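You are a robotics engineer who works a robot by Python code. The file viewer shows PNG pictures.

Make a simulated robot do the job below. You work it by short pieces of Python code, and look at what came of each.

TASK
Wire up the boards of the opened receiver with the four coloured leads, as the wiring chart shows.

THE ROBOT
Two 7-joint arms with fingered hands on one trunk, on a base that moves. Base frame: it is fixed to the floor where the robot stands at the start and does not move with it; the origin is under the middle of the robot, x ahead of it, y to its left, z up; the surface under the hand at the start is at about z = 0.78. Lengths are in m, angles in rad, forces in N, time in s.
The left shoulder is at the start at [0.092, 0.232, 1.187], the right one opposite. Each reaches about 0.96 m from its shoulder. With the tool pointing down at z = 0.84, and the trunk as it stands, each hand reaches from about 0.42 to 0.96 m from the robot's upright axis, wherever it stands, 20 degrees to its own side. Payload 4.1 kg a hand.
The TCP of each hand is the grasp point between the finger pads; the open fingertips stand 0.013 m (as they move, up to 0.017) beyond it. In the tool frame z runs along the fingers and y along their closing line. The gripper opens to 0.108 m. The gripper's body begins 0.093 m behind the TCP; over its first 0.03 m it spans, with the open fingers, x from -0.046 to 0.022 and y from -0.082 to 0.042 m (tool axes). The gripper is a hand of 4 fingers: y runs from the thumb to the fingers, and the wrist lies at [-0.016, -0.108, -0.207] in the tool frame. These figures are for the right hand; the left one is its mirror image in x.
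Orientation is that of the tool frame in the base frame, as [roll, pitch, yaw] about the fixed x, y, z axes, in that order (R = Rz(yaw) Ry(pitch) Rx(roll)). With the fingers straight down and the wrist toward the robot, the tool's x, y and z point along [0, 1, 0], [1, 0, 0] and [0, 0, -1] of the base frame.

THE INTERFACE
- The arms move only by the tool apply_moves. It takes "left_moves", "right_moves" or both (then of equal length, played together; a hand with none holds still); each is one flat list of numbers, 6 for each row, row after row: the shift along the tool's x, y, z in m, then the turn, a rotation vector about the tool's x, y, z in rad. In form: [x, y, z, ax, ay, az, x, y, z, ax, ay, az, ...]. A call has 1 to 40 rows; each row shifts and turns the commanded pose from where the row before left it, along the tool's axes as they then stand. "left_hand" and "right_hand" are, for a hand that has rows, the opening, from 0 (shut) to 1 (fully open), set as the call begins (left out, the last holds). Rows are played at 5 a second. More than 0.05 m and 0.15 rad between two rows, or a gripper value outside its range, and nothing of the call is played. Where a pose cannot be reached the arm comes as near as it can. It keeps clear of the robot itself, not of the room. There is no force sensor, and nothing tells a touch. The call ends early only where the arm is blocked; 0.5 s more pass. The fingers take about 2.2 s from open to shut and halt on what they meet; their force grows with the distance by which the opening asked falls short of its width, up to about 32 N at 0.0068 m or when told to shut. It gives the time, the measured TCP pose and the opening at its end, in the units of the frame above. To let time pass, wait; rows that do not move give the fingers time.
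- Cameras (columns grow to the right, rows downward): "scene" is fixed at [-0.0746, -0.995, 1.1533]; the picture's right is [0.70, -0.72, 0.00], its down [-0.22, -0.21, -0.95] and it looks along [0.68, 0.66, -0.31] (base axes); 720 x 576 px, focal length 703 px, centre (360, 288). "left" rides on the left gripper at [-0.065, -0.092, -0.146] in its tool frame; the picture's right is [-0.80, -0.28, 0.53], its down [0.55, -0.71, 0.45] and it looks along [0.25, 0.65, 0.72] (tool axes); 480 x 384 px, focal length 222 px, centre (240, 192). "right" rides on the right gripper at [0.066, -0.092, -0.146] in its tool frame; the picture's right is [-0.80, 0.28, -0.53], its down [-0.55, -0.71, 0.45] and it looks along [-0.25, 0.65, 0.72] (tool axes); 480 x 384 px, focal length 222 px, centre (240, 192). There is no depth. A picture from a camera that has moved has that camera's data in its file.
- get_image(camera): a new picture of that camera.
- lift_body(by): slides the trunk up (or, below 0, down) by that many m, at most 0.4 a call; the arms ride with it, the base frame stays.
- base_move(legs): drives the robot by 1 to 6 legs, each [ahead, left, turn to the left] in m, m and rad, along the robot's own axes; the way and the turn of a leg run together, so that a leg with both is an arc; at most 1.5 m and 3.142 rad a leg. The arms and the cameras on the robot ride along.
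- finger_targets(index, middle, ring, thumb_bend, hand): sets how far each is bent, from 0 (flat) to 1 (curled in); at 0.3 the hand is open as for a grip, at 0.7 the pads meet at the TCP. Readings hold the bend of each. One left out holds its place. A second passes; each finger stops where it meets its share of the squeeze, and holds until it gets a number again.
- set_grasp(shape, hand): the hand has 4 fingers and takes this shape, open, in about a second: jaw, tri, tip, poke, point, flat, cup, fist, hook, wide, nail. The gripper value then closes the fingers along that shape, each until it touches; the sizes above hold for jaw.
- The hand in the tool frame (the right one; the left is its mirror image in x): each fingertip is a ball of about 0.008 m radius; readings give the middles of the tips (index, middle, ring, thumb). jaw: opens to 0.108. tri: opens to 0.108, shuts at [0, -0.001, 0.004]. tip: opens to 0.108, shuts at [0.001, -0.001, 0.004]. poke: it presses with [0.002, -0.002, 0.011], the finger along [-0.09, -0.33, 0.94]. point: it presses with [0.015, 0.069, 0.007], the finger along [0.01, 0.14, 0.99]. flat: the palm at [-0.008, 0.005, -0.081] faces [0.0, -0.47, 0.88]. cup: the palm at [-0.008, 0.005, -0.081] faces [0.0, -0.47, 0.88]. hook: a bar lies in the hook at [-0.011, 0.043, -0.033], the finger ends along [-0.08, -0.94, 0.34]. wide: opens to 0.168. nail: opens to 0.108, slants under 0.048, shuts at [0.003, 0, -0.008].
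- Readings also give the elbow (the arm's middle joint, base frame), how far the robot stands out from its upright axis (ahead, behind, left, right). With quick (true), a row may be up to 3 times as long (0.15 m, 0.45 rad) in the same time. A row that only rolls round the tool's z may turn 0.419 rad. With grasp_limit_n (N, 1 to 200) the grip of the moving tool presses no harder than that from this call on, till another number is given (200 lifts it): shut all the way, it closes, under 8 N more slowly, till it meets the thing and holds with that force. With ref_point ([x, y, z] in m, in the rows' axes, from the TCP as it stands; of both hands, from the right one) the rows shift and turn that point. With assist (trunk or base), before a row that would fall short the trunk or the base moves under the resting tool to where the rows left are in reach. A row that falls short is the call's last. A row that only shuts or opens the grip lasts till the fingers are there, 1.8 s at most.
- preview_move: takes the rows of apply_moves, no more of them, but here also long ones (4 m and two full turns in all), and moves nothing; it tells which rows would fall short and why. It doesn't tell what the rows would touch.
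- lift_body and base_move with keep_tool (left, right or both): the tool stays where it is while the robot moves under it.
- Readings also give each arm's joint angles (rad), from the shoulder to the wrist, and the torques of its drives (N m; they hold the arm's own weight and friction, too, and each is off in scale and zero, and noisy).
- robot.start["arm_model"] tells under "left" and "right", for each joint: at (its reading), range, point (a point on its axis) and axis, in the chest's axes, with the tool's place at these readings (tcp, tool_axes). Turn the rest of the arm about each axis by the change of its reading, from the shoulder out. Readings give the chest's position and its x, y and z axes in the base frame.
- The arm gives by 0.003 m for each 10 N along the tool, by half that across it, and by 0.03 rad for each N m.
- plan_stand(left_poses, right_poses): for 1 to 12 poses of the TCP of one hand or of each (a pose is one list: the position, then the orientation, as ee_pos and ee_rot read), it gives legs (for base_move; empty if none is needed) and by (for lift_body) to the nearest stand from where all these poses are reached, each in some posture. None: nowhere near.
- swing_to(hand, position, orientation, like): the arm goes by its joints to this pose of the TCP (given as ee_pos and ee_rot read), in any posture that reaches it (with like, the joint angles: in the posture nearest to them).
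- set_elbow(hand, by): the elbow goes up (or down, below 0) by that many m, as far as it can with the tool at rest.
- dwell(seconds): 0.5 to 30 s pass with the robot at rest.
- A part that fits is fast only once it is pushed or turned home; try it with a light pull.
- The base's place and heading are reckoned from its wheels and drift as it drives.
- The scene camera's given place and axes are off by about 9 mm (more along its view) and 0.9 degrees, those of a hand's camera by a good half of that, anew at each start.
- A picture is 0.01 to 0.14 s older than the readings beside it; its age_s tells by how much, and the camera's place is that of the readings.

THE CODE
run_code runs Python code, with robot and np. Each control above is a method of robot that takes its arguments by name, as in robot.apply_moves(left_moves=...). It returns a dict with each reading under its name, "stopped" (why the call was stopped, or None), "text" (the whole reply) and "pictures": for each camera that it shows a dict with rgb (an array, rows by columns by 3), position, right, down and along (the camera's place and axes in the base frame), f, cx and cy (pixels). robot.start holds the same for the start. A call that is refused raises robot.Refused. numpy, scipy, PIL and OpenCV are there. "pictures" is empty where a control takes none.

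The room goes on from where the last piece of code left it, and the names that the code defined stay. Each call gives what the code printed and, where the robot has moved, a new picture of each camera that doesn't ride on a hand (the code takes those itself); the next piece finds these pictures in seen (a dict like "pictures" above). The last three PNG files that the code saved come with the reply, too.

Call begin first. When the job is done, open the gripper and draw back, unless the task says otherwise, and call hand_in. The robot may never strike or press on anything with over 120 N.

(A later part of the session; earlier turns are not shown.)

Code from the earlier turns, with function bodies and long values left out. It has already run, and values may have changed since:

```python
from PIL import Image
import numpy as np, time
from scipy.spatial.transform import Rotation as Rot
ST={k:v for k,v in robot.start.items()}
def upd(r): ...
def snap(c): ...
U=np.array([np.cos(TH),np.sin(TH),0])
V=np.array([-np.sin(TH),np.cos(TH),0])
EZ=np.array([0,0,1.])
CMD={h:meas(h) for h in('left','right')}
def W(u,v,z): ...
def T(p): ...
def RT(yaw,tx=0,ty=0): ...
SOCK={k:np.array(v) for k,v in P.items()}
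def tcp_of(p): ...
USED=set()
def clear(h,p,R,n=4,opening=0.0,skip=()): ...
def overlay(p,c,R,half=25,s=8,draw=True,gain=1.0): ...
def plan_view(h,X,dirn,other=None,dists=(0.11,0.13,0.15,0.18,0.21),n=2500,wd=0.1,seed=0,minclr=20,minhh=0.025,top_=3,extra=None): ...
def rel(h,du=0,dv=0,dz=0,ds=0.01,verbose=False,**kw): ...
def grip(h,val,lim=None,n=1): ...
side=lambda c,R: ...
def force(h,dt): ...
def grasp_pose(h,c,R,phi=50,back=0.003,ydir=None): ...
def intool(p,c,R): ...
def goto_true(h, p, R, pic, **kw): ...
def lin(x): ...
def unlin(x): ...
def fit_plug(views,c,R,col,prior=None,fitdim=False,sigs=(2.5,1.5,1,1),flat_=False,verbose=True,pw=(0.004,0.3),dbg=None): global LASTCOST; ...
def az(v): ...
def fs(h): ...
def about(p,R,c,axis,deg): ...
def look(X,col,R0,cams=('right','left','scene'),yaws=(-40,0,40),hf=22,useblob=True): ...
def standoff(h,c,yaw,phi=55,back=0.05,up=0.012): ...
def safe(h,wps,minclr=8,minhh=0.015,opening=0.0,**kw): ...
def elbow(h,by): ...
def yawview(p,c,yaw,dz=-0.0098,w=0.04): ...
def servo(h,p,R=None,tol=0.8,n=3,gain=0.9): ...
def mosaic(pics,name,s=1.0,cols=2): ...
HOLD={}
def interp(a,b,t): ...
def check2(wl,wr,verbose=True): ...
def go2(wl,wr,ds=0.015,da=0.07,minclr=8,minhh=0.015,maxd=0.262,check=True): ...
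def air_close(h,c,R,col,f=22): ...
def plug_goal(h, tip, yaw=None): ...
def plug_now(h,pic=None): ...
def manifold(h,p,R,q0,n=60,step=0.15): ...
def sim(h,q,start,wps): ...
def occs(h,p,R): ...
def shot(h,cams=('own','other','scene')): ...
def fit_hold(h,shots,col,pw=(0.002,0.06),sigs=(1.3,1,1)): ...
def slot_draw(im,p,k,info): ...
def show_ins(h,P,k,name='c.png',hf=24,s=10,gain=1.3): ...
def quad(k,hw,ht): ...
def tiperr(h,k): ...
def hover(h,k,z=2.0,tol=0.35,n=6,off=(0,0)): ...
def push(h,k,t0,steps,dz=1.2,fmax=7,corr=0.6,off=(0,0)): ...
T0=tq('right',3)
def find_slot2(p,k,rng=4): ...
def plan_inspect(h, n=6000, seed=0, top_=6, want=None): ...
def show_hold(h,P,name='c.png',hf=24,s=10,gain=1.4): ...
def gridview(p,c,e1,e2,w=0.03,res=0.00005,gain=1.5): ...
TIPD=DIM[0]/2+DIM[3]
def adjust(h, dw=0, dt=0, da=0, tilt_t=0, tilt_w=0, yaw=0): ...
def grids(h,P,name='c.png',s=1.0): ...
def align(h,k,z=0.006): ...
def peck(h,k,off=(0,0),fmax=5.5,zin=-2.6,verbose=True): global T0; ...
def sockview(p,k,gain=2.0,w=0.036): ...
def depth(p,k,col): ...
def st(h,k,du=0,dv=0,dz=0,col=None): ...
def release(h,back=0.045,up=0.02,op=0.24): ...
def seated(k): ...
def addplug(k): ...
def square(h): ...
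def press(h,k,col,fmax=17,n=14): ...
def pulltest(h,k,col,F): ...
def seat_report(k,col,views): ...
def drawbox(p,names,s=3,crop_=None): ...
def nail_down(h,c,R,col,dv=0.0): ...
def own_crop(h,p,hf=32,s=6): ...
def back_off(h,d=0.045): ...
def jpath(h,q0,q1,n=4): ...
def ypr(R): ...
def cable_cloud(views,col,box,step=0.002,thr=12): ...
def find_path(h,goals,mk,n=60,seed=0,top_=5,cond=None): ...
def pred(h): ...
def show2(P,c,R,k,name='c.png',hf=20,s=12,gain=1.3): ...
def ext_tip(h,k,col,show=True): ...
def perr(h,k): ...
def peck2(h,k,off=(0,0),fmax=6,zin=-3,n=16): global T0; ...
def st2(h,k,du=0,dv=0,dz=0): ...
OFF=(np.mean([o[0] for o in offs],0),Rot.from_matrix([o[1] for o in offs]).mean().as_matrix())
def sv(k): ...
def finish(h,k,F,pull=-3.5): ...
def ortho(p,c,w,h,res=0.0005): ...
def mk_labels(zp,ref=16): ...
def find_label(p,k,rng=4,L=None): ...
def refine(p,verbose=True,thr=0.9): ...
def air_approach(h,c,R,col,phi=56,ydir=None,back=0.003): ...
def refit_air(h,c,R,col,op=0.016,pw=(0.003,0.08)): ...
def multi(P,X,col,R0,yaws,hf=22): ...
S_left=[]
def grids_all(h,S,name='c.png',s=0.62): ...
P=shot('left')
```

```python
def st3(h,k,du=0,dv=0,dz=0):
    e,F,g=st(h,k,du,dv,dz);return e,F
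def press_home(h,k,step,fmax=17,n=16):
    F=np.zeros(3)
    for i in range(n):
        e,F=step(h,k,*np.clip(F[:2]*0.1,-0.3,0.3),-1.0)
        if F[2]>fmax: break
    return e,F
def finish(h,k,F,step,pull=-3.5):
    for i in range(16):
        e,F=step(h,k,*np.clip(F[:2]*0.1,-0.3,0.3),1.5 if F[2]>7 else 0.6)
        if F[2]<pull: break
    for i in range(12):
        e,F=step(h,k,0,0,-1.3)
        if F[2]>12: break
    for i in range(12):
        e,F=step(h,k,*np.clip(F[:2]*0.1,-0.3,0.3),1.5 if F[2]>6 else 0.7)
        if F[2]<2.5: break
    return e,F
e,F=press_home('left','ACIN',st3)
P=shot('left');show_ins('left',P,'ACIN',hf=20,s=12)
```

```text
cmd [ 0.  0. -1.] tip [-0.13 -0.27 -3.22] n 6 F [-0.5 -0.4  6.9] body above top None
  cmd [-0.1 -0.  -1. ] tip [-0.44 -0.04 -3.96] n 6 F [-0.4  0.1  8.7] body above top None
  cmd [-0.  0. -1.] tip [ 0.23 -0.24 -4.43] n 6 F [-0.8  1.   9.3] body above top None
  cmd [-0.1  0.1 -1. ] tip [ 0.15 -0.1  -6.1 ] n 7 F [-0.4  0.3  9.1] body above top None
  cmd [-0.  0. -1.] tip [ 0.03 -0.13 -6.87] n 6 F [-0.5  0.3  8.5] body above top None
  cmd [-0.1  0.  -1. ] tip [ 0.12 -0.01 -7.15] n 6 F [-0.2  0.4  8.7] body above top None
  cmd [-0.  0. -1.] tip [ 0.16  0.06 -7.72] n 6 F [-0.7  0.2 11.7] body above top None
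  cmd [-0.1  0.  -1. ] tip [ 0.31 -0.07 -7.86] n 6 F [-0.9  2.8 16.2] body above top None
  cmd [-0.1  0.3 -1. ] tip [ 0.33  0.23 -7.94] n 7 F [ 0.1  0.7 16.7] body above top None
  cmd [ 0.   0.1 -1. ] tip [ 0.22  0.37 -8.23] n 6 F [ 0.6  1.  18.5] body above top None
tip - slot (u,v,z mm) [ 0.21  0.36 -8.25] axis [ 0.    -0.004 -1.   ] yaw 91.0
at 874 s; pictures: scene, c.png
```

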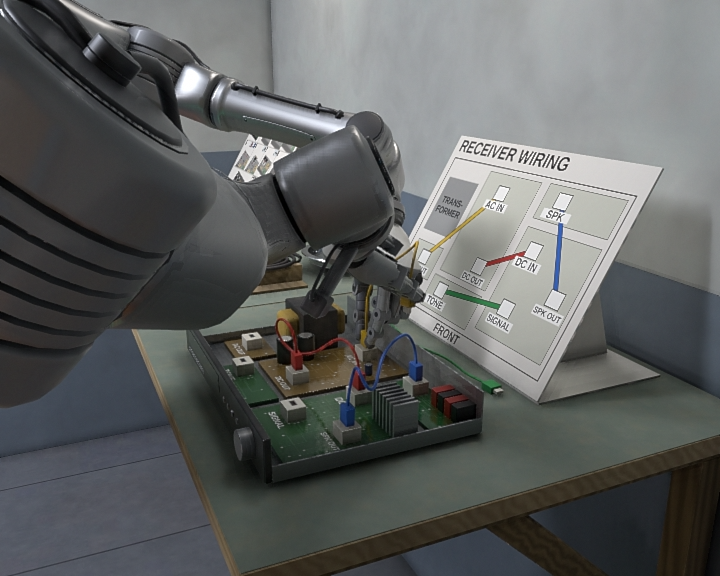

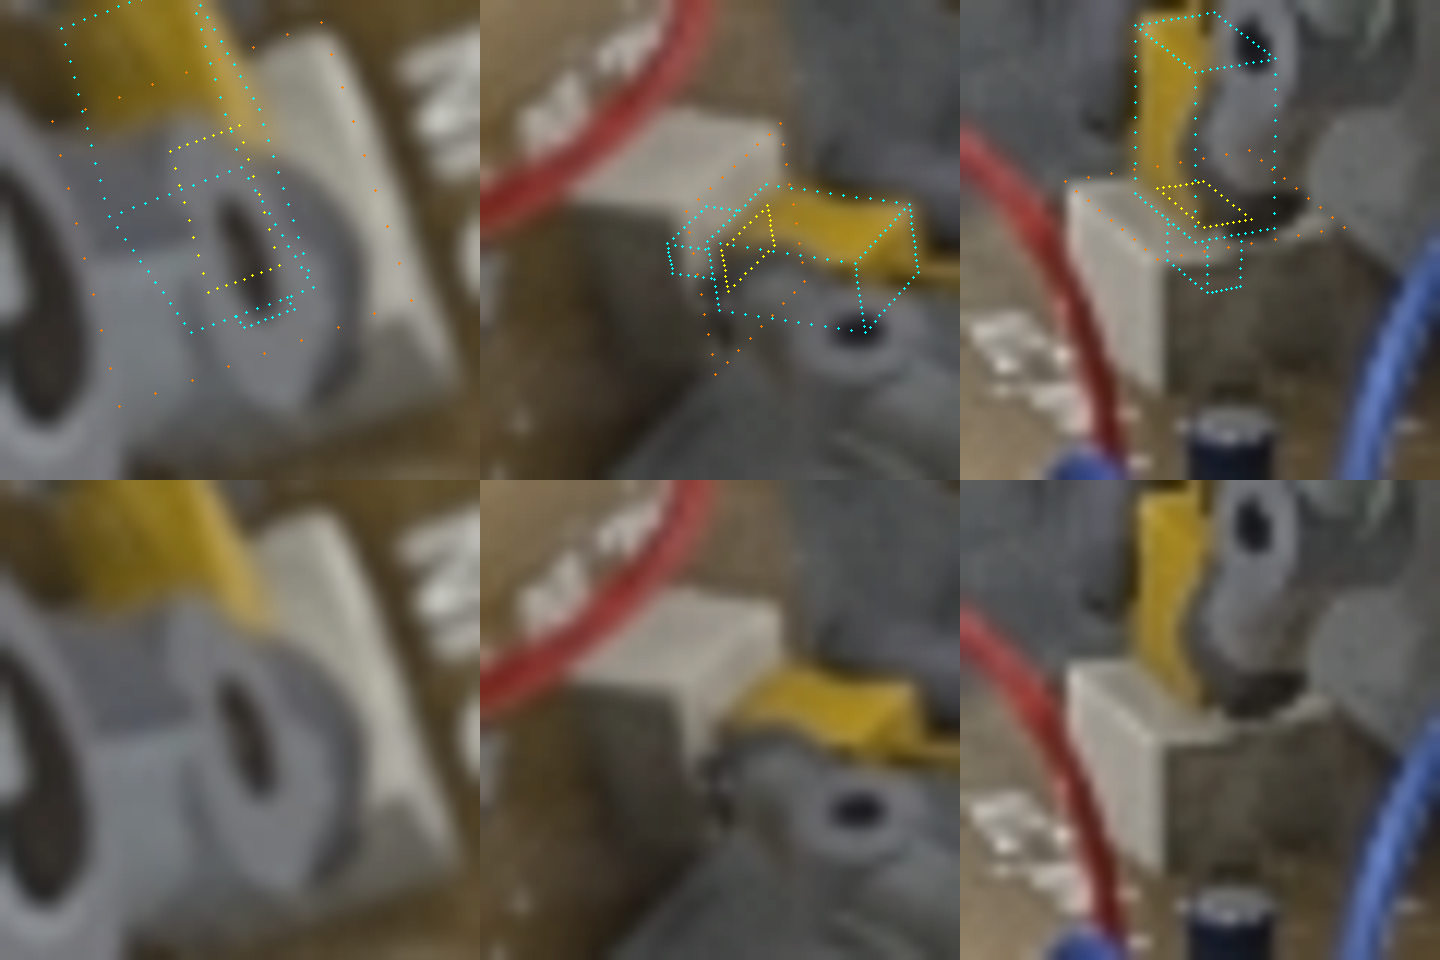

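```python
e,F=finish('left','ACIN',F,st3)
USED.add('ACIN')
grip('left',0.2,None,5)
p,R=CMD['left']
safe('left',[(p+0.02*EZ+0.004*U,R),(p+0.045*EZ+0.03*U,R),(p+0.09*EZ+0.04*U+0.06*V,R)],ds=0.007,minclr=2,opening=0.012)
addplug('ACIN')
P=[snap('left'),snap('right'),snap('scene')]
print(refine(P[0],False),refine(P[1],False))
c,R=seat_report('ACIN','yellow',P)
mosaic([overlay(p,c,R,24,9,d,1.3) for d in (True,False) for p in P],'c.png',1,3)
```

```text
cmd [0.1 0.1 1.5] tip [ 0.18  0.34 -8.18] n 7 F [ 0.3  0.5 16.8] body above top None
  cmd [0.  0.  1.5] tip [ 0.11  0.38 -8.04] n 6 F [ 0.9 -0.  14.6] body above top None
  cmd [ 0.1 -0.   1.5] tip [ 0.07  0.3  -7.62] n 6 F [ 2.4  0.5 10.4] body above top None
  cmd [0.2 0.1 1.5] tip [ 0.26  0.28 -7.49] n 6 F [-0.1 -0.5  6.2] body above top None
  cmd [-0.  -0.   0.6] tip [ 0.19  0.39 -7.33] n 6 F [ 1.2 -1.   4.8] body above top None
  cmd [ 0.1 -0.1  0.6] tip [ 0.19  0.46 -7.26] n 6 F [ 1.4 -1.5  3.8] body above top None
  cmd [ 0.1 -0.1  0.6] tip [ 0.22  0.24 -7.34] n 6 F [ 1.  -0.2  2.3] body above top None
  cmd [ 0.1 -0.   0.6] tip [ 0.36  0.35 -7.31] n 6 F [ 0.2 -0.9  1.7] body above top None
  cmd [ 0.  -0.1  0.6] tip [-0.21  0.37 -7.22] n 6 F [ 3.2 -1.2 -0.4] body above top None
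  cmd [ 0.3 -0.1  0.6] tip [-0.21  0.44 -7.09] n 6 F [ 2.1 -2.6 -2.7] body above top None
  cmd [ 0.2 -0.3  0.6] tip [ 0.21  0.36 -6.9 ] n 6 F [ 0.6 -0.5 -1.4] body above top None
  cmd [ 0.1 -0.   0.6] tip [-0.    0.62 -6.61] n 6 F [ 0.6 -3.  -6.6] body above top None
  cmd [ 0.   0.  -1.3] tip [ 0.16  0.53 -6.79] n 6 F [-0.1 -0.2 -3.7] body above top None
  cmd [ 0.   0.  -1.3] tip [ 0.22  0.66 -6.95] n 6 F [ 0.  -1.7  0.1] body above top None
  cmd [ 0.   0.  -1.3] tip [ 0.18  0.67 -7.16] n 6 F [ 0.6 -0.6  4.3] body above top None
  cmd [ 0.   0.  -1.3] tip [ 0.41  0.71 -7.39] n 6 F [-2.1 -0.7  6.6] body above top None
  cmd [ 0.   0.  -1.3] tip [ 0.3   0.66 -7.72] n 6 F [-0.9  0.9  9.3] body above top None
  cmd [ 0.   0.  -1.3] tip [ 0.31  0.65 -8.02] n 6 F [-1.3  1.1 13.5] body above top None
  cmd [-0.1  0.1  1.5] tip [ 0.28  0.83 -7.55] n 6 F [-1.1 -1.2  7.6] body above top None
  cmd [-0.1 -0.1  1.5] tip [ 0.26  0.86 -7.43] n 6 F [-0.5 -2.5  4.5] body above top None
  cmd [-0.1 -0.3  0.7] tip [ 0.18  0.76 -7.39] n 6 F [ 0.3 -0.8  5. ] body above top None
  cmd [ 0.  -0.1  0.7] tip [ 0.18  0.93 -7.21] n 6 F [ 0.2 -2.   3.2] body above top None
  cmd [ 0.  -0.2  0.7] tip [ 0.26  0.75 -7.25] n 6 F [-1.1 -0.3  3. ] body above top None
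  cmd [-0.1 -0.   0.7] tip [ 0.18  0.7  -6.87] n 6 F [ 1.  -0.2  0.3] body above top None
left gap 0.0243 tips [-0.0015, 0.0191, 0.0045] [0.0012, -0.0202, 0.003]
left clear (10.2, 'sACIN', 'ixT') hands (0.06, 'ixMCP', 'ixDIP') joint margin 0.78 [ 1.1  0.5 -1.1  1.1  1.9 -1.2 -0.9]
left uvz [ 0.6918 -0.1322  0.9127] err [ 0.6 -0.2 -2.4] deg [ 0.15 -0.05  0.27] gap 0.0243 q [ 1.06  0.54 -1.06  1.13  1.86 -1.21 -0.85]
7 5
ACIN centre-slot [-0.1 -0.4  9.8] axis [ 0.022  0.076 -0.997] yaw 92.2 cost 0.43
at 898 s; pictures: scene, c.png
```

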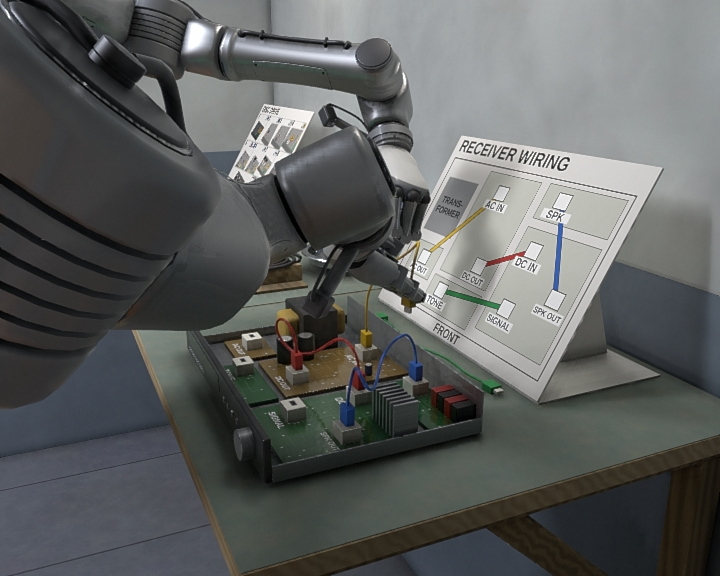

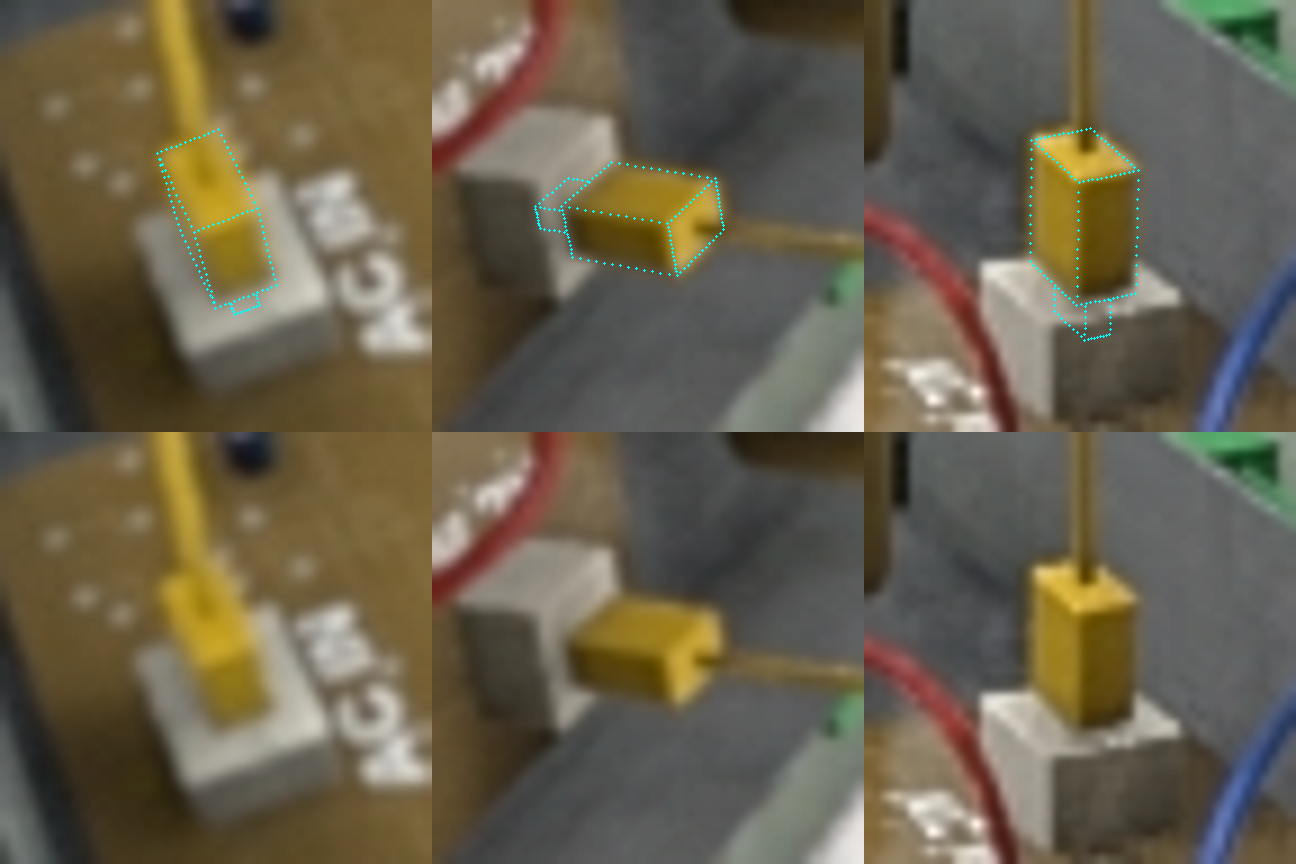

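```python
safe('left',[(W(.69,.0,.96),RT(-90,0,-5))],ds=0.02,opening=0.012)
upd(robot.set_grasp(shape='fist',hand='left'))
gR=plug_goal('right',SOCK['ACOUT']+0.004*EZ)
wr=[(W(.58,-.24,.93),RT(95,0,-55)),plug_goal('right',SOCK['ACOUT']+0.09*EZ),plug_goal('right',SOCK['ACOUT']+0.04*EZ)]
print(sim('right',ST['right_joint angles'],CMD['right'],wr+[gR]))
vs=plan_view('left',SOCK['ACOUT']+0.005*EZ,V*1.0+0.25*U+0.3*EZ,other=gR,dists=(0.12,0.14,0.16,0.18,0.21),top_=6,minclr=22,n=5000)
```

```text
left clear (78.4, 'rear', 'thT') hands (0.139, 'ixPIP', 'mPIP') joint margin 0.79 [ 1.   0.8 -1.   1.4  1.9 -1.2 -1. ]
left uvz [ 0.686  -0.0001  0.9571] err [-4.  -0.1 -2.9] deg [-0.03  0.21  0.12] gap 0.0243 q [ 1.    0.86 -1.    1.42  1.86 -1.19 -0.99]
(0.43, array([ 0.09,  0.15, -1.07,  1.67, -0.51, -0.56, -0.48]), array([ 0.16, -0.48,  0.95]))
d 0.12 ang 2 tcp [ 0.573 -0.167  0.895] cam [0.553 0.01  0.85 ] z [ 0.2 -0.9 -0.4] y [-0.63 -0.43  0.64] px [406. 196.] q [ 0.4  0.4 -0.4  1.3  2.2 -1.5 -2.3]
d 0.14 ang 18 tcp [ 0.562 -0.132  0.9  ] cam [0.515 0.036 0.842] z [ 0.33 -0.89 -0.33] y [-0.55 -0.46  0.7 ] px [382. 238.] q [ 0.3  0.4 -0.2  1.4  2.2 -1.4 -2.3]
d 0.16 ang 11 tcp [ 0.63  -0.099  0.891] cam [0.532 0.052 0.859] z [ 0.64 -0.63 -0.43] y [-0.41 -0.76  0.5 ] px [382. 102.] q [ 0.2  0.5 -0.2  1.6  2.  -1.  -2.3]
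d 0.18 ang 6 tcp [ 0.607 -0.112  0.897] cam [0.556 0.064 0.879] z [ 0.48 -0.74 -0.48] y [-0.64 -0.66  0.39] px [364. 135.] q [ 0.3  0.5 -0.3  1.5  2.  -1.2 -2.3]
d 0.16 ang 22 tcp [ 0.598 -0.123  0.892] cam [0.511 0.039 0.89 ] z [ 0.44 -0.67 -0.6 ] y [-0.34 -0.74  0.58] px [398. 203.] q [ 0.3  0.6 -0.4  1.6  2.  -1.  -2. ]
d 0.18 ang 19 tcp [ 0.628 -0.145  0.887] cam [0.612 0.039 0.887] z [ 0.21 -0.77 -0.6 ] y [-0.67 -0.56  0.49] px [390. 118.] q [ 0.6  0.5 -0.5  1.2  2.1 -1.4 -2.3]
at 902 s; pictures: scene
```

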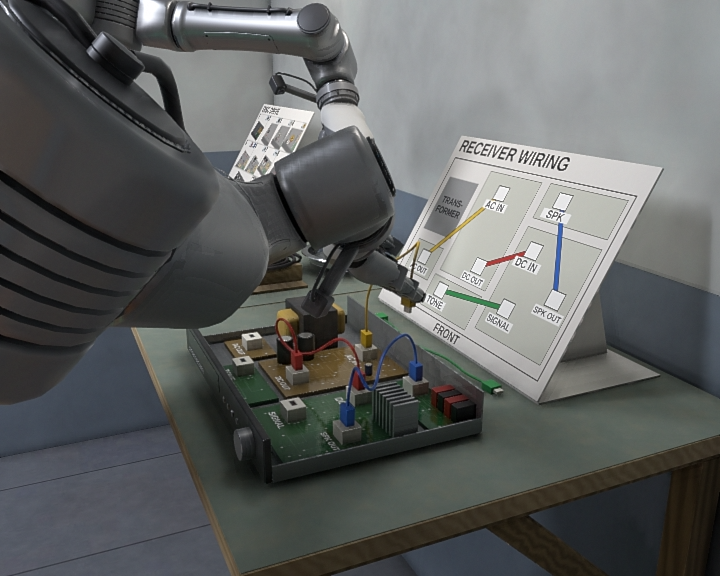

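```python
safe('right',wr,ds=0.012,da=0.06)
ex=(np.array([W(.53,-.10,.87),W(.55,-.12,.91),W(.59,-.145,.92),W(.63,-.175,.91),W(.65,-.19,.87)]),np.array([.012]*5))
vs=plan_view('left',SOCK['ACOUT']+0.005*EZ,V*1.0+0.25*U+0.3*EZ,other=gR,dists=(0.14,0.16,0.18,0.21),top_=6,minclr=22,n=5000,extra=ex)
```

```text
right clear (46.0, 'wind', 'thT') hands (0.154, 'ixPIP', 'rPIP') joint margin 0.43 [ 0.1  0.2 -1.1  1.8 -0.4 -0.7 -0.5]
right uvz [ 0.5217 -0.1006  0.8734] err [-0.8  0.2  1.8] deg [0.07 0.24 0.22] gap 0.0062 q [ 0.13  0.18 -1.09  1.8  -0.43 -0.69 -0.52]
d 0.18 ang 11 tcp [ 0.631 -0.08   0.897] cam [0.533 0.072 0.865] z [ 0.64 -0.63 -0.43] y [-0.41 -0.76  0.5 ] px [382. 102.] q [ 0.2  0.5 -0.2  1.6  2.  -1.1 -2.3]
d 0.21 ang 4 tcp [ 0.65  -0.071  0.888] cam [0.568 0.093 0.882] z [ 0.46 -0.68 -0.58] y [-0.4  -0.74  0.55] px [386. 110.] q [ 0.4  0.5 -0.3  1.4  2.  -1.2 -2.1]
d 0.21 ang 5 tcp [ 0.622 -0.069  0.901] cam [0.555 0.099 0.871] z [ 0.51 -0.74 -0.45] y [-0.54 -0.68  0.5 ] px [368. 128.] q [ 0.3  0.5 -0.2  1.4  2.  -1.3 -2.3]
d 0.21 ang 11 tcp [ 0.643 -0.051  0.872] cam [0.535 0.098 0.881] z [ 0.63 -0.48 -0.61] y [-0.33 -0.88  0.35] px [333.  88.] q [ 0.3  0.7 -0.4  1.6  1.9 -0.9 -2.1]
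d 0.14 ang 53 tcp [0.619 0.003 0.831] cam [0.435 0.002 0.845] z [ 0.74 -0.01 -0.67] y [ 0.55 -0.56  0.62] px [396.  72.] q [-0.1  0.3 -0.4  1.7 -0.1 -0.1 -0.1]
d 0.18 ang 31 tcp [ 0.614 -0.06   0.893] cam [0.472 0.057 0.881] z [ 0.7  -0.44 -0.55] y [-0.08 -0.82  0.56] px [394. 146.] q [ 0.1  0.6 -0.3  1.8  1.8 -0.6 -1.9]
at 909 s; pictures: scene
```

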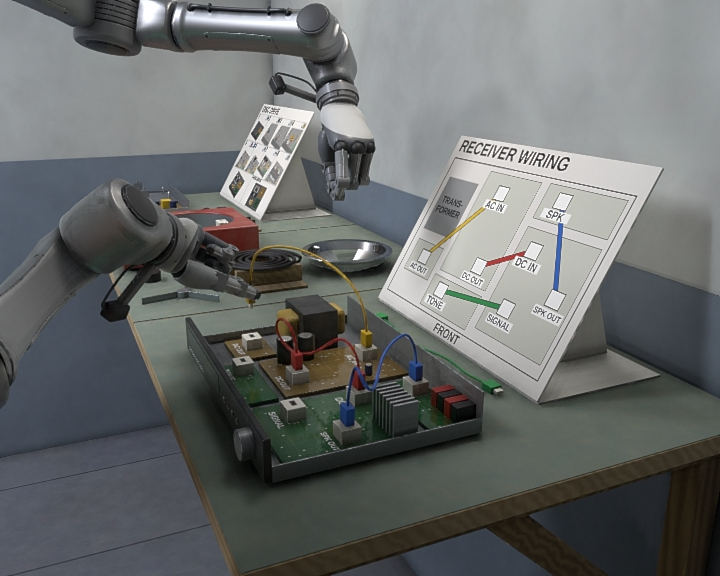

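```python
v=vs[0]
safe('left',[(v[0]+0.04*EZ+0.04*V,v[1]),(v[0]+0.006*EZ,v[1])],ds=0.015)
print(T(np.array(ST['left_elbow'])))
P=shot('right');print([p.get('n') for p in P],ST['right_fingertips'][0],ST['right_fingertips'][3])
grids('right',P,'c.png')
H0=HOLD['right']
fit_hold('right',[P],'yellow',pw=(0.002,0.03))
grids('right',P,'d.png');S_right=[P]
```

```text
left clear (40.2, 'trafo', 'thT') hands (0.031, 'ixMCP', 'rPIP') joint margin 0.61 [ 0.3  0.6 -0.4  1.6  2.2 -0.9 -2.4]
left uvz [ 0.6309 -0.0811  0.9026] err [-0.3 -0.7 -0.7] deg [-0.06  0.05  0.05] gap 0.0 q [ 0.28  0.64 -0.41  1.58  2.2  -0.9  -2.36]
[0.2338 0.2395 1.0364]
[3, 4, None] [0.0008, 0.012, 0.005] [0.0003, -0.013, 0.003]
px [767, 515, 190] cost/px 0.531
right in tool [5.6 0.1 6. ] tip shift [ 0.8 -1.   0.1] turn [ 0.4 -2.9  1.5] phi 58.5
at 913 s; pictures: scene, c.png, d.png
```

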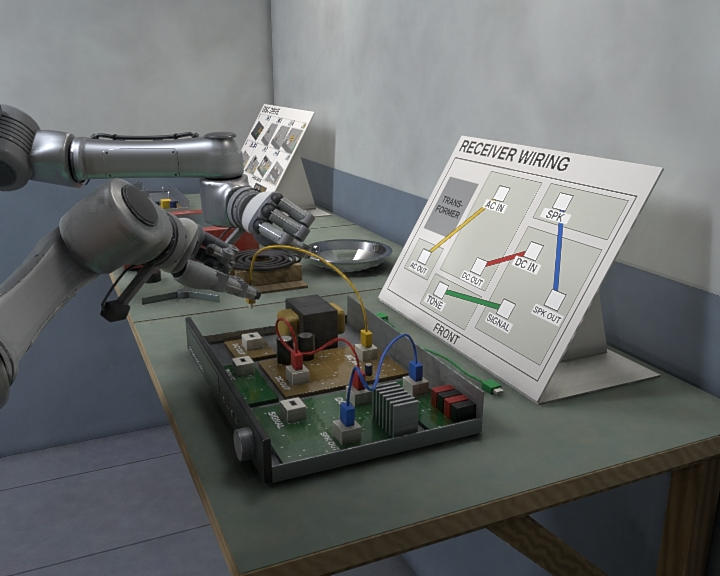

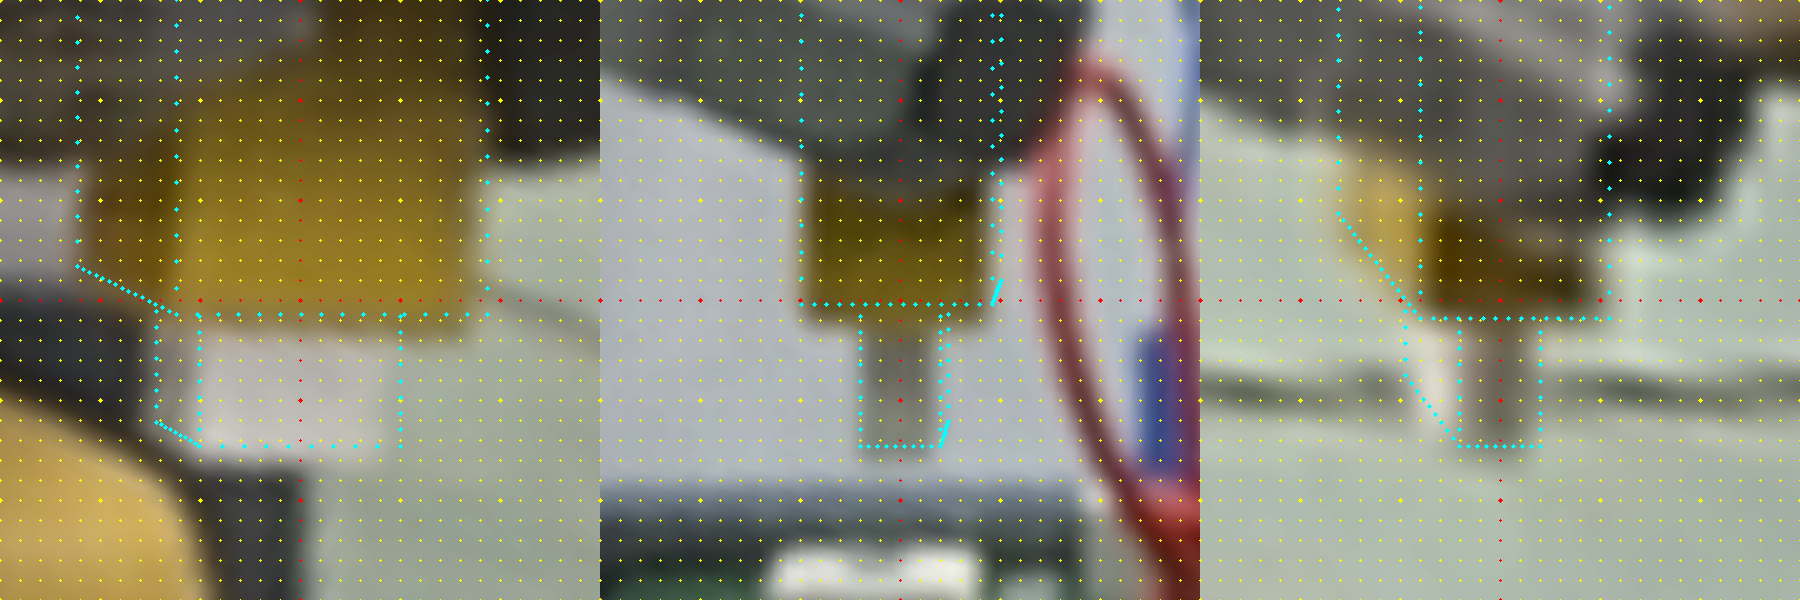

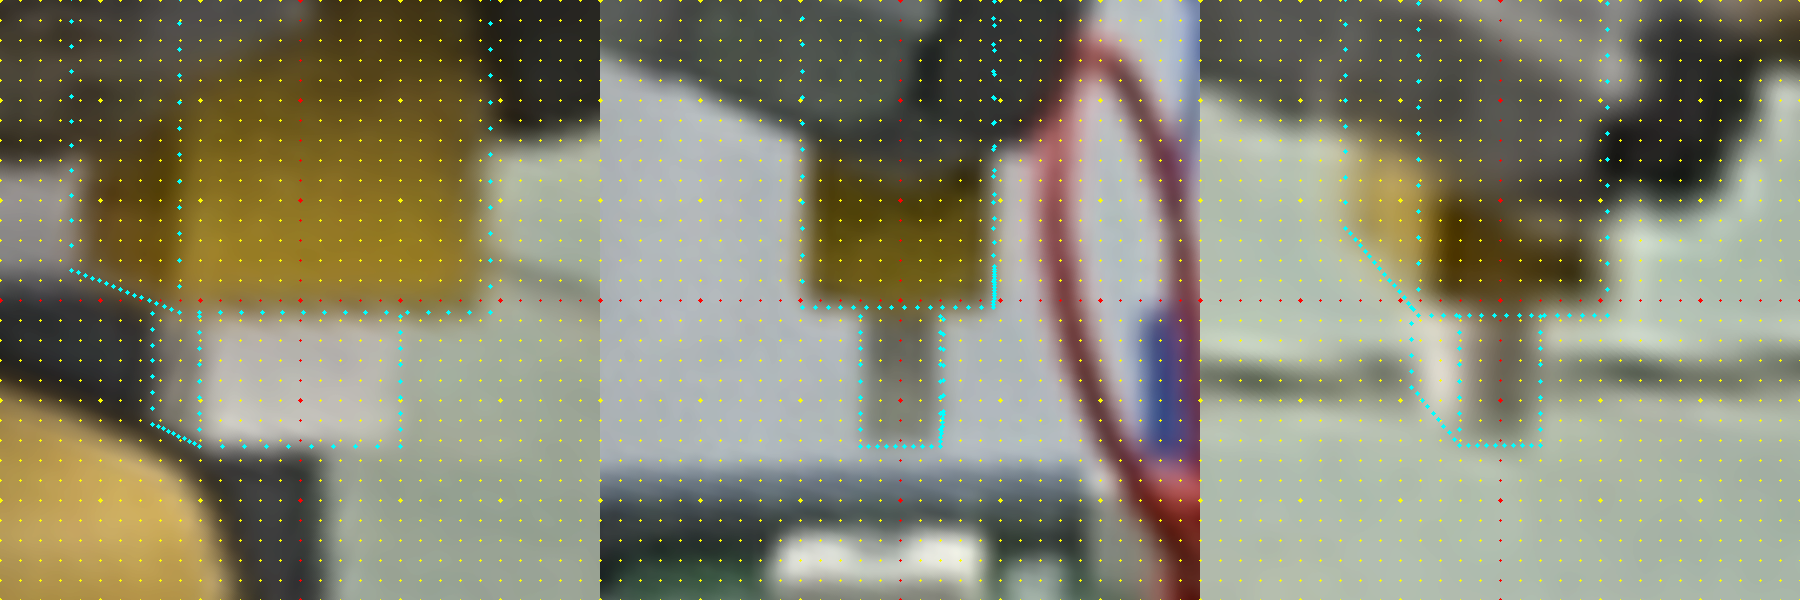

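```python
def get_off(h,k,n=5,dz=-2.0):
    global OFF
    offs=[]
    for i in range(n):
        b=snap(h);m=refine(b,False);t,Rt=tcp_of(b);c,R=plug_now(h,b);e=T(c+TIPD*R[:,2]-SOCK[k])*1000
        print(m,'tip',e.round(2),'true-meas',(T(t-b['tcp'][0])*1000).round(2))
        if m>=2: offs.append((t-b['tcp'][0],Rt@b['tcp'][1].T))
        rel(h,-0.4*e[0],-0.4*e[1],dz)
    OFF=(np.mean([o[0] for o in offs],0),Rot.from_matrix([o[1] for o in offs]).mean().as_matrix());print(T(OFF[0])*1000)
align('right','ACOUT',0.04)
get_off('right','ACOUT',5)
e=perr('right','ACOUT');rel('right',-0.5*e[0],-0.5*e[1],6-e[2])
e0,e,P=ext_tip('right','ACOUT','yellow')
print(clear('right',*plug_goal('right',SOCK['ACOUT']-0.008*EZ),4))
```

```text
axis [-0.002 -0.002 -1.   ] yaw 90.7
1 tip [-1.6  -0.3  40.06] true-meas [ 0.02 -0.93 -0.65]
1 tip [-0.58  0.19 38.08] true-meas [ 1.36 -0.16  0.26]
1 tip [-0.15  0.53 35.71] true-meas [ 0.08  0.05 -1.81]
1 tip [-0.81 -0.21 33.52] true-meas [ 0.49 -0.92 -0.39]
1 tip [-0.35 -0.69 31.47] true-meas [ 1.1  -1.15 -0.55]
numpy/_core/fromnumeric.py:3860: RuntimeWarning: Mean of empty slice.
  return _methods._mean(a, axis=axis, dtype=dtype,
numpy/_core/_methods.py:144: RuntimeWarning: invalid value encountered in scalar divide
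  ret = ret.dtype.type(ret / rcount)
Traceback (most recent call last):
  File "code183", line 11, in <module>
    get_off('right','ACOUT',5)
    ~~~~~~~^^^^^^^^^^^^^^^^^^^
  File "code183", line 9, in get_off
    OFF=(np.mean([o[0] for o in offs],0),Rot.from_matrix([o[1] for o in offs]).mean().as_matrix());print(T(OFF[0])*1000)
                                         ~~~~~~~~~~~~~~~^^^^^^^^^^^^^^^^^^^^^^
ValueError: Expected `matrix` to have shape (3, 3) or (N, 3, 3), got (0,)
at 918 s; pictures: scene
```

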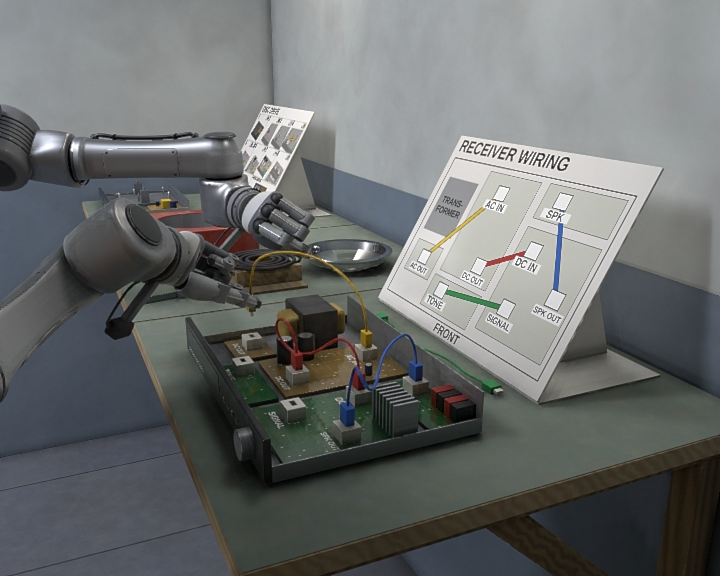

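```python
OFF=(W(0.6,-0.65,-0.6)/1000,np.eye(3))
e=perr('right','ACOUT');print(e);rel('right',-0.5*e[0],-0.5*e[1],6-e[2])
e0,e,P=ext_tip('right','ACOUT','yellow')
print(clear('right',*plug_goal('right',SOCK['ACOUT']-0.008*EZ),4))
mosaic([sockview(P[0],'ACOUT',1.5),sockview(P[1],'ACOUT',1.4)],'d.png',1,2)
```

```text
[ 0.3584 -0.2585 29.5144]
n 4 pred [-1.18 -0.45  6.31] seen [-0.52  0.61  6.  ] axis [-0.001 -0.003 -1.   ] yaw 90.7
[(5.6, 'sACOUT', 'thT'), (7.2, 'sACOUT', 'ixT'), (8.2, 'panel', 'ixP'), (17.3, 'panel', 'thMCP')]
at 919 s; pictures: scene, c.png, d.png
```

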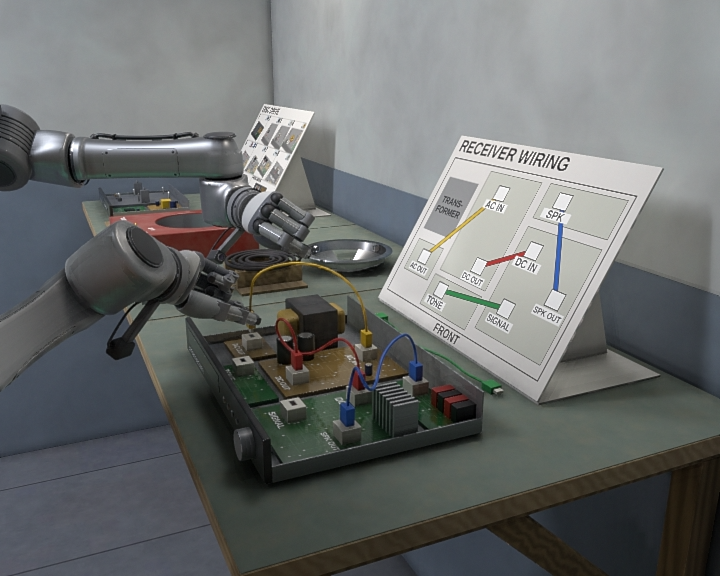

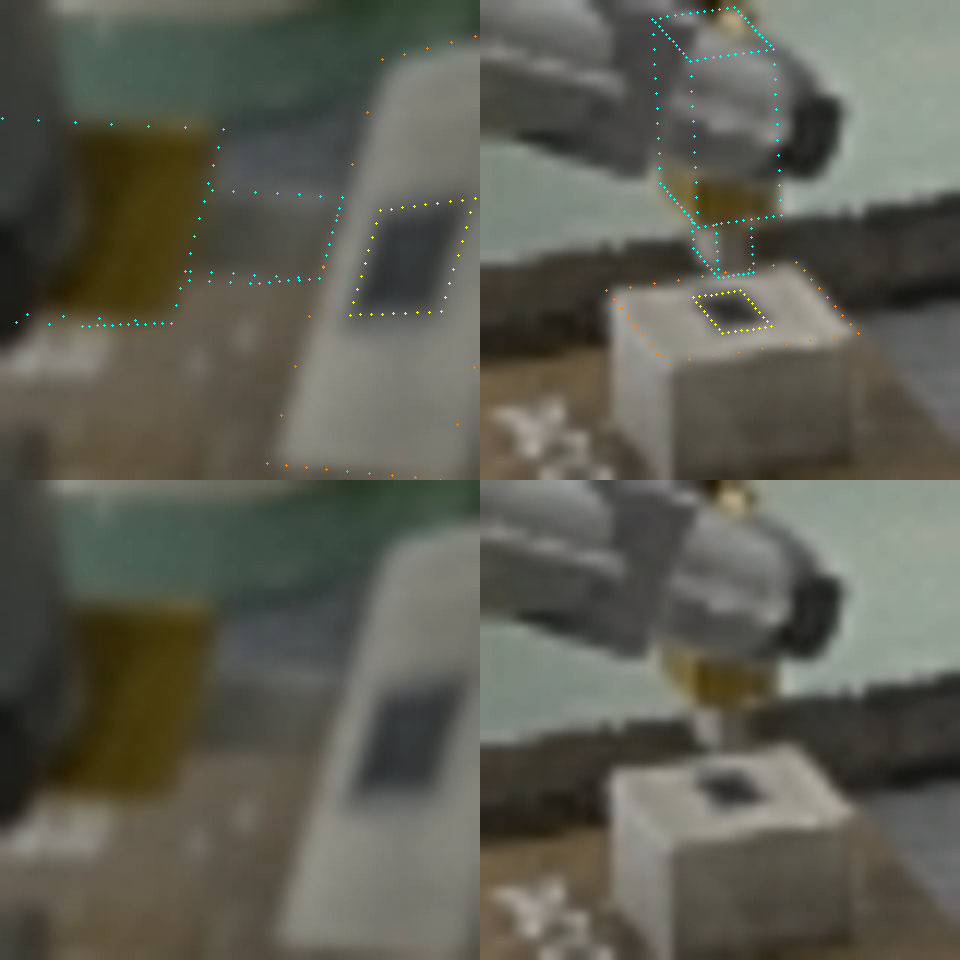

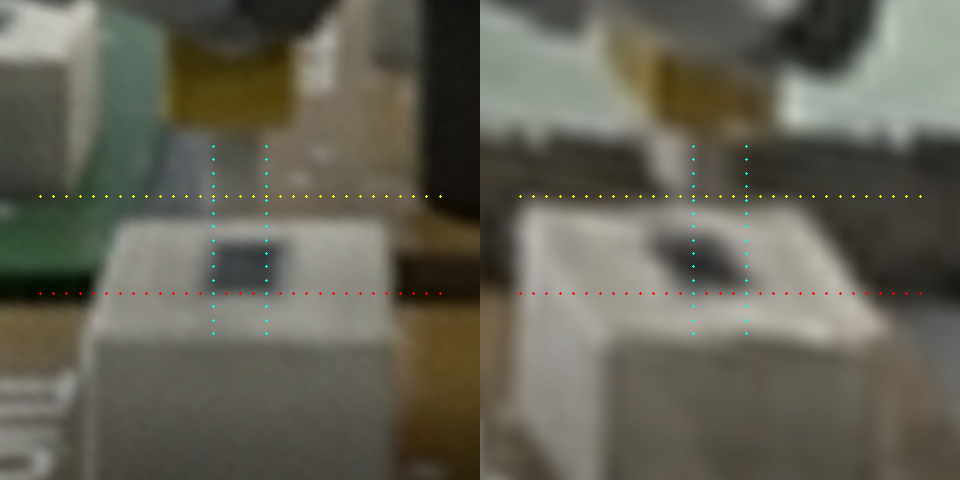

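```python
def fused(h,k,col,wv=0.55):
    e0,e,P=ext_tip(h,k,col,False);return np.array([0.85*e[0]+0.15*e0[0],wv*e[1]+(1-wv)*e0[1],0.7*e[2]+0.3*e0[2]]),P
def peck3(h,k,col,off=(0,0),fmax=6,zin=-3):
    global T0
    for i in range(5):
        e,P=fused(h,k,col);d=e-[off[0],off[1],2.4]
        if np.abs(d[:2]).max()<0.45 and abs(d[2])<0.9: break
        rel(h,*(-d*[0.6,0.6,0.8]))
    TT=[ST[h+'_joint torques']]
    for i in range(14):
        d=e[:2]-off;g=0.5 if e[2]>0.2 else 0.2
        dz=0.7 if (e[2]>1.2 or e[2]<0 or np.abs(d).max()<0.5) else 0.25
        rel(h,-g*d[0],-g*d[1],-dz);e,P=fused(h,k,col)
        if e[2]>0.6: TT.append(ST[h+'_joint torques'])
        T0=np.mean(TT[-3:],0);F=force(h,np.array(ST[h+'_joint torques'])-T0);print('     ',e.round(2),F.round(1))
        if F[2]>fmax or e[2]<zin: break
    return e,F,P
e,F,P=peck3('right','ACOUT','yellow')
mosaic([sockview(P[0],'ACOUT',1.5),sockview(P[1],'ACOUT',1.4)],'d.png',1,2)
```

```text
n 4 pred [-1.18 -0.45  6.31] seen [-0.52  0.66  6.02] axis [-0.001 -0.003 -1.   ] yaw 90.7
n 3 pred [ 0.49 -1.93  3.61] seen [ 0.87 -0.34  3.25] axis [-0.001 -0.004 -1.   ] yaw 90.5
n 2 pred [-0.14  0.19  1.81] seen [0.84 0.99 2.56] axis [-0.001 -0.003 -1.   ] yaw 90.7
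n 2 pred [-0.14  0.19  1.91] seen [0.82 1.36 2.8 ] axis [-0.001 -0.003 -1.   ] yaw 90.8
n 2 pred [-0.44 -0.15  2.61] seen [-0.16  0.35  2.03] axis [ 0.    -0.003 -1.   ] yaw 90.6
n 2 pred [-0.48 -0.06  2.61] seen [-0.24  0.35  2.03] axis [ 0.    -0.004 -1.   ] yaw 90.6
      [-0.28  0.17  2.21] [ 0.3  0.3 -0.2]
n 2 pred [-1.92 -1.29  1.01] seen [ 0.09 -0.06  0.64] axis [-0.005 -0.002 -1.   ] yaw 90.5
      [-0.21 -0.61  0.75] [ 0.1 -0.   0. ]
n 2 pred [-1.92 -1.29  1.01] seen [-0.04 -0.45  0.59] axis [-0.005 -0.002 -1.   ] yaw 90.4
      [-0.32 -0.83  0.72] [ 0.1 -0.1  0. ]
n 2 pred [-0.66 -0.13  0.91] seen [0.04 1.39 0.67] axis [-0.003 -0.004 -1.   ] yaw 90.6
      [-0.06  0.71  0.75] [ 0.2  0.1 -0.4]
n 2 pred [-0.54  0.89  0.21] seen [0.1  0.72 0.11] axis [-0.004 -0.004 -1.   ] yaw 90.7
      [0.   0.79 0.14] [-0.4  0.7  0.9]
n 2 pred [-0.5   0.8   0.11] seen [0.14 0.78 0.1 ] axis [-0.003 -0.004 -1.   ] yaw 90.6
      [0.04 0.79 0.1 ] [0.2 0.6 1.3]
n 2 pred [-0.5  -0.28 -1.09] seen [ 0.01  0.59 -0.25] axis [-0.002 -0.004 -1.   ] yaw 90.7
      [-0.07  0.2  -0.5 ] [ 0.6 -1.1  2.5]
n 2 pred [-0.86 -0.15 -1.38] seen [-0.01  0.76 -0.22] axis [ 0.001 -0.005 -1.   ] yaw 90.6
      [-0.14  0.35 -0.57] [ 0.3 -1.9  3.7]
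n 2 pred [-1.16 -0.51  0.32] seen [-0.13  0.62 -0.26] axis [ 0.003 -0.003 -1.   ] yaw 90.6
      [-0.28  0.11 -0.09] [ 1.  -0.2  4.7]
n 2 pred [-1.25 -0.55  0.32] seen [-0.06  0.64 -0.24] axis [ 0.004 -0.003 -1.   ] yaw 90.7
      [-0.24  0.1  -0.07] [-0.7 -1.2  5.8]
n 2 pred [-1.22 -0.64  0.32] seen [-0.02  0.67 -0.23] axis [ 0.003 -0.003 -1.   ] yaw 90.8
      [-0.2   0.08 -0.06] [-1.2 -1.4  6.1]
at 929 s; pictures: scene, d.png
```

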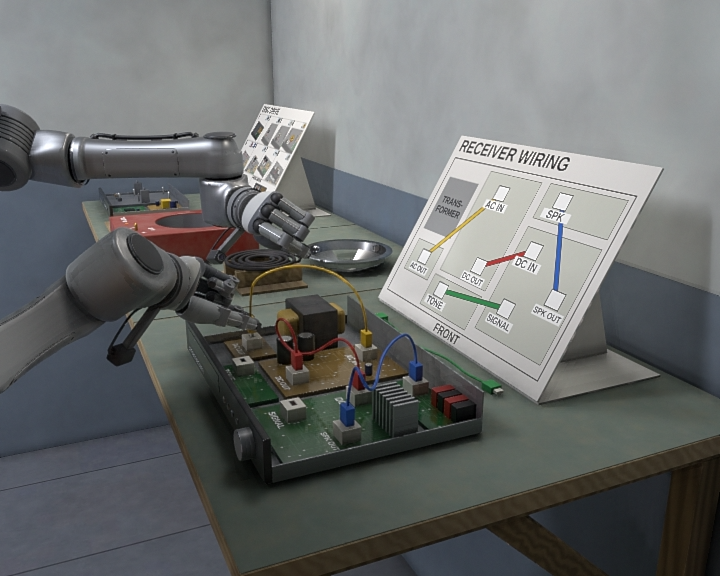

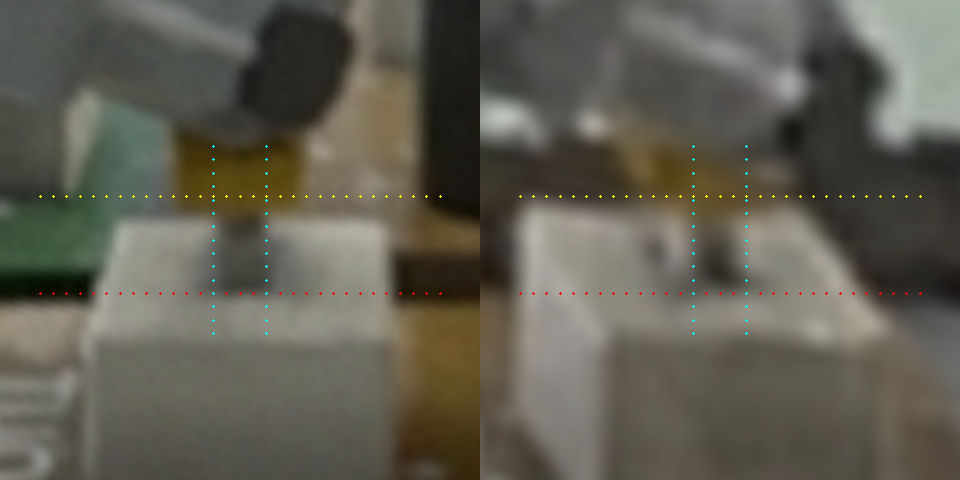

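```python
COL='yellow'
def st4(h,k,du=0,dv=0,dz=0):
    rel(h,du,dv,dz);e0,e,P=ext_tip(h,k,COL,False);F=force(h,np.array(ST[h+'_joint torques'])-T0);print('     cmd',np.round((du,dv,dz),1),'F',F.round(1));return e,F
e,F=st4('right','ACOUT',0,-0.5,1.6)
for i in range(4):
    if e[1]<0.25 or e[2]<-0.8: break
    e,F=st4('right','ACOUT',0,-0.5,float(np.clip((F[2]-2.5)/3.5,-0.4,0.8)))
for i in range(7):
    e,F=st4('right','ACOUT',*np.clip(F[:2]*0.1,-0.3,0.3),-0.8)
    if F[2]>9 or e[2]<-3: break
P=[snap('left'),snap('scene')];refine(P[0],False)
mosaic([sockview(P[0],'ACOUT',1.5),sockview(P[1],'ACOUT',1.4)],'d.png',1,2)
```

```text
n 2 pred [-3.36 -1.06 -1.48] seen [-2.21 -0.59 -0.97] axis [-0.004 -0.001 -1.   ] yaw 90.9
     cmd [ 0.  -0.5  1.6] F [2.5 1.7 0.3]
n 2 pred [-1.02 -1.53 -1.68] seen [ 0.15  0.16 -0.6 ] axis [-0.001 -0.002 -1.   ] yaw 90.7
     cmd [ 0.3  0.2 -0.8] F [-1.2 -1.3  5.6]
n 2 pred [-1.04 -1.75 -1.88] seen [ 0.2   0.52 -0.5 ] axis [ 0.    -0.001 -1.   ] yaw 90.6
     cmd [-0.1 -0.1 -0.8] F [-2.1 -0.4  6.2]
n 2 pred [-0.97 -1.77 -1.88] seen [ 0.15 -0.37 -0.84] axis [ 0.002  0.002 -1.   ] yaw 90.7
     cmd [-0.2 -0.  -0.8] F [-1.6 -0.4  6.3]
n 2 pred [-1.21 -1.45 -2.48] seen [-0.01 -0.43 -1.19] axis [ 0.005 -0.003 -1.   ] yaw 90.8
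     cmd [-0.2 -0.  -0.8] F [-2.  -2.5  8.6]
n 2 pred [-1.15 -1.32 -2.48] seen [-0.08 -0.58 -1.29] axis [ 0.005 -0.003 -1.   ] yaw 90.7
     cmd [-0.2 -0.3 -0.8] F [-0.9 -1.4  7.9]
n 2 pred [-0.77 -0.76 -4.07] seen [-0.04 -1.4  -2.47] axis [ 0.008  0.001 -1.   ] yaw 90.8
     cmd [-0.1 -0.1 -0.8] F [-1.  -0.6  8.8]
n 2 pred [-2.33 -1.71 -3.47] seen [-0.11 -1.52 -3.03] axis [ 0.002  0.001 -1.   ] yaw 90.6
     cmd [-0.1 -0.1 -0.8] F [-1.5 -1.3 10.9]
at 935 s; pictures: scene, d.png
```

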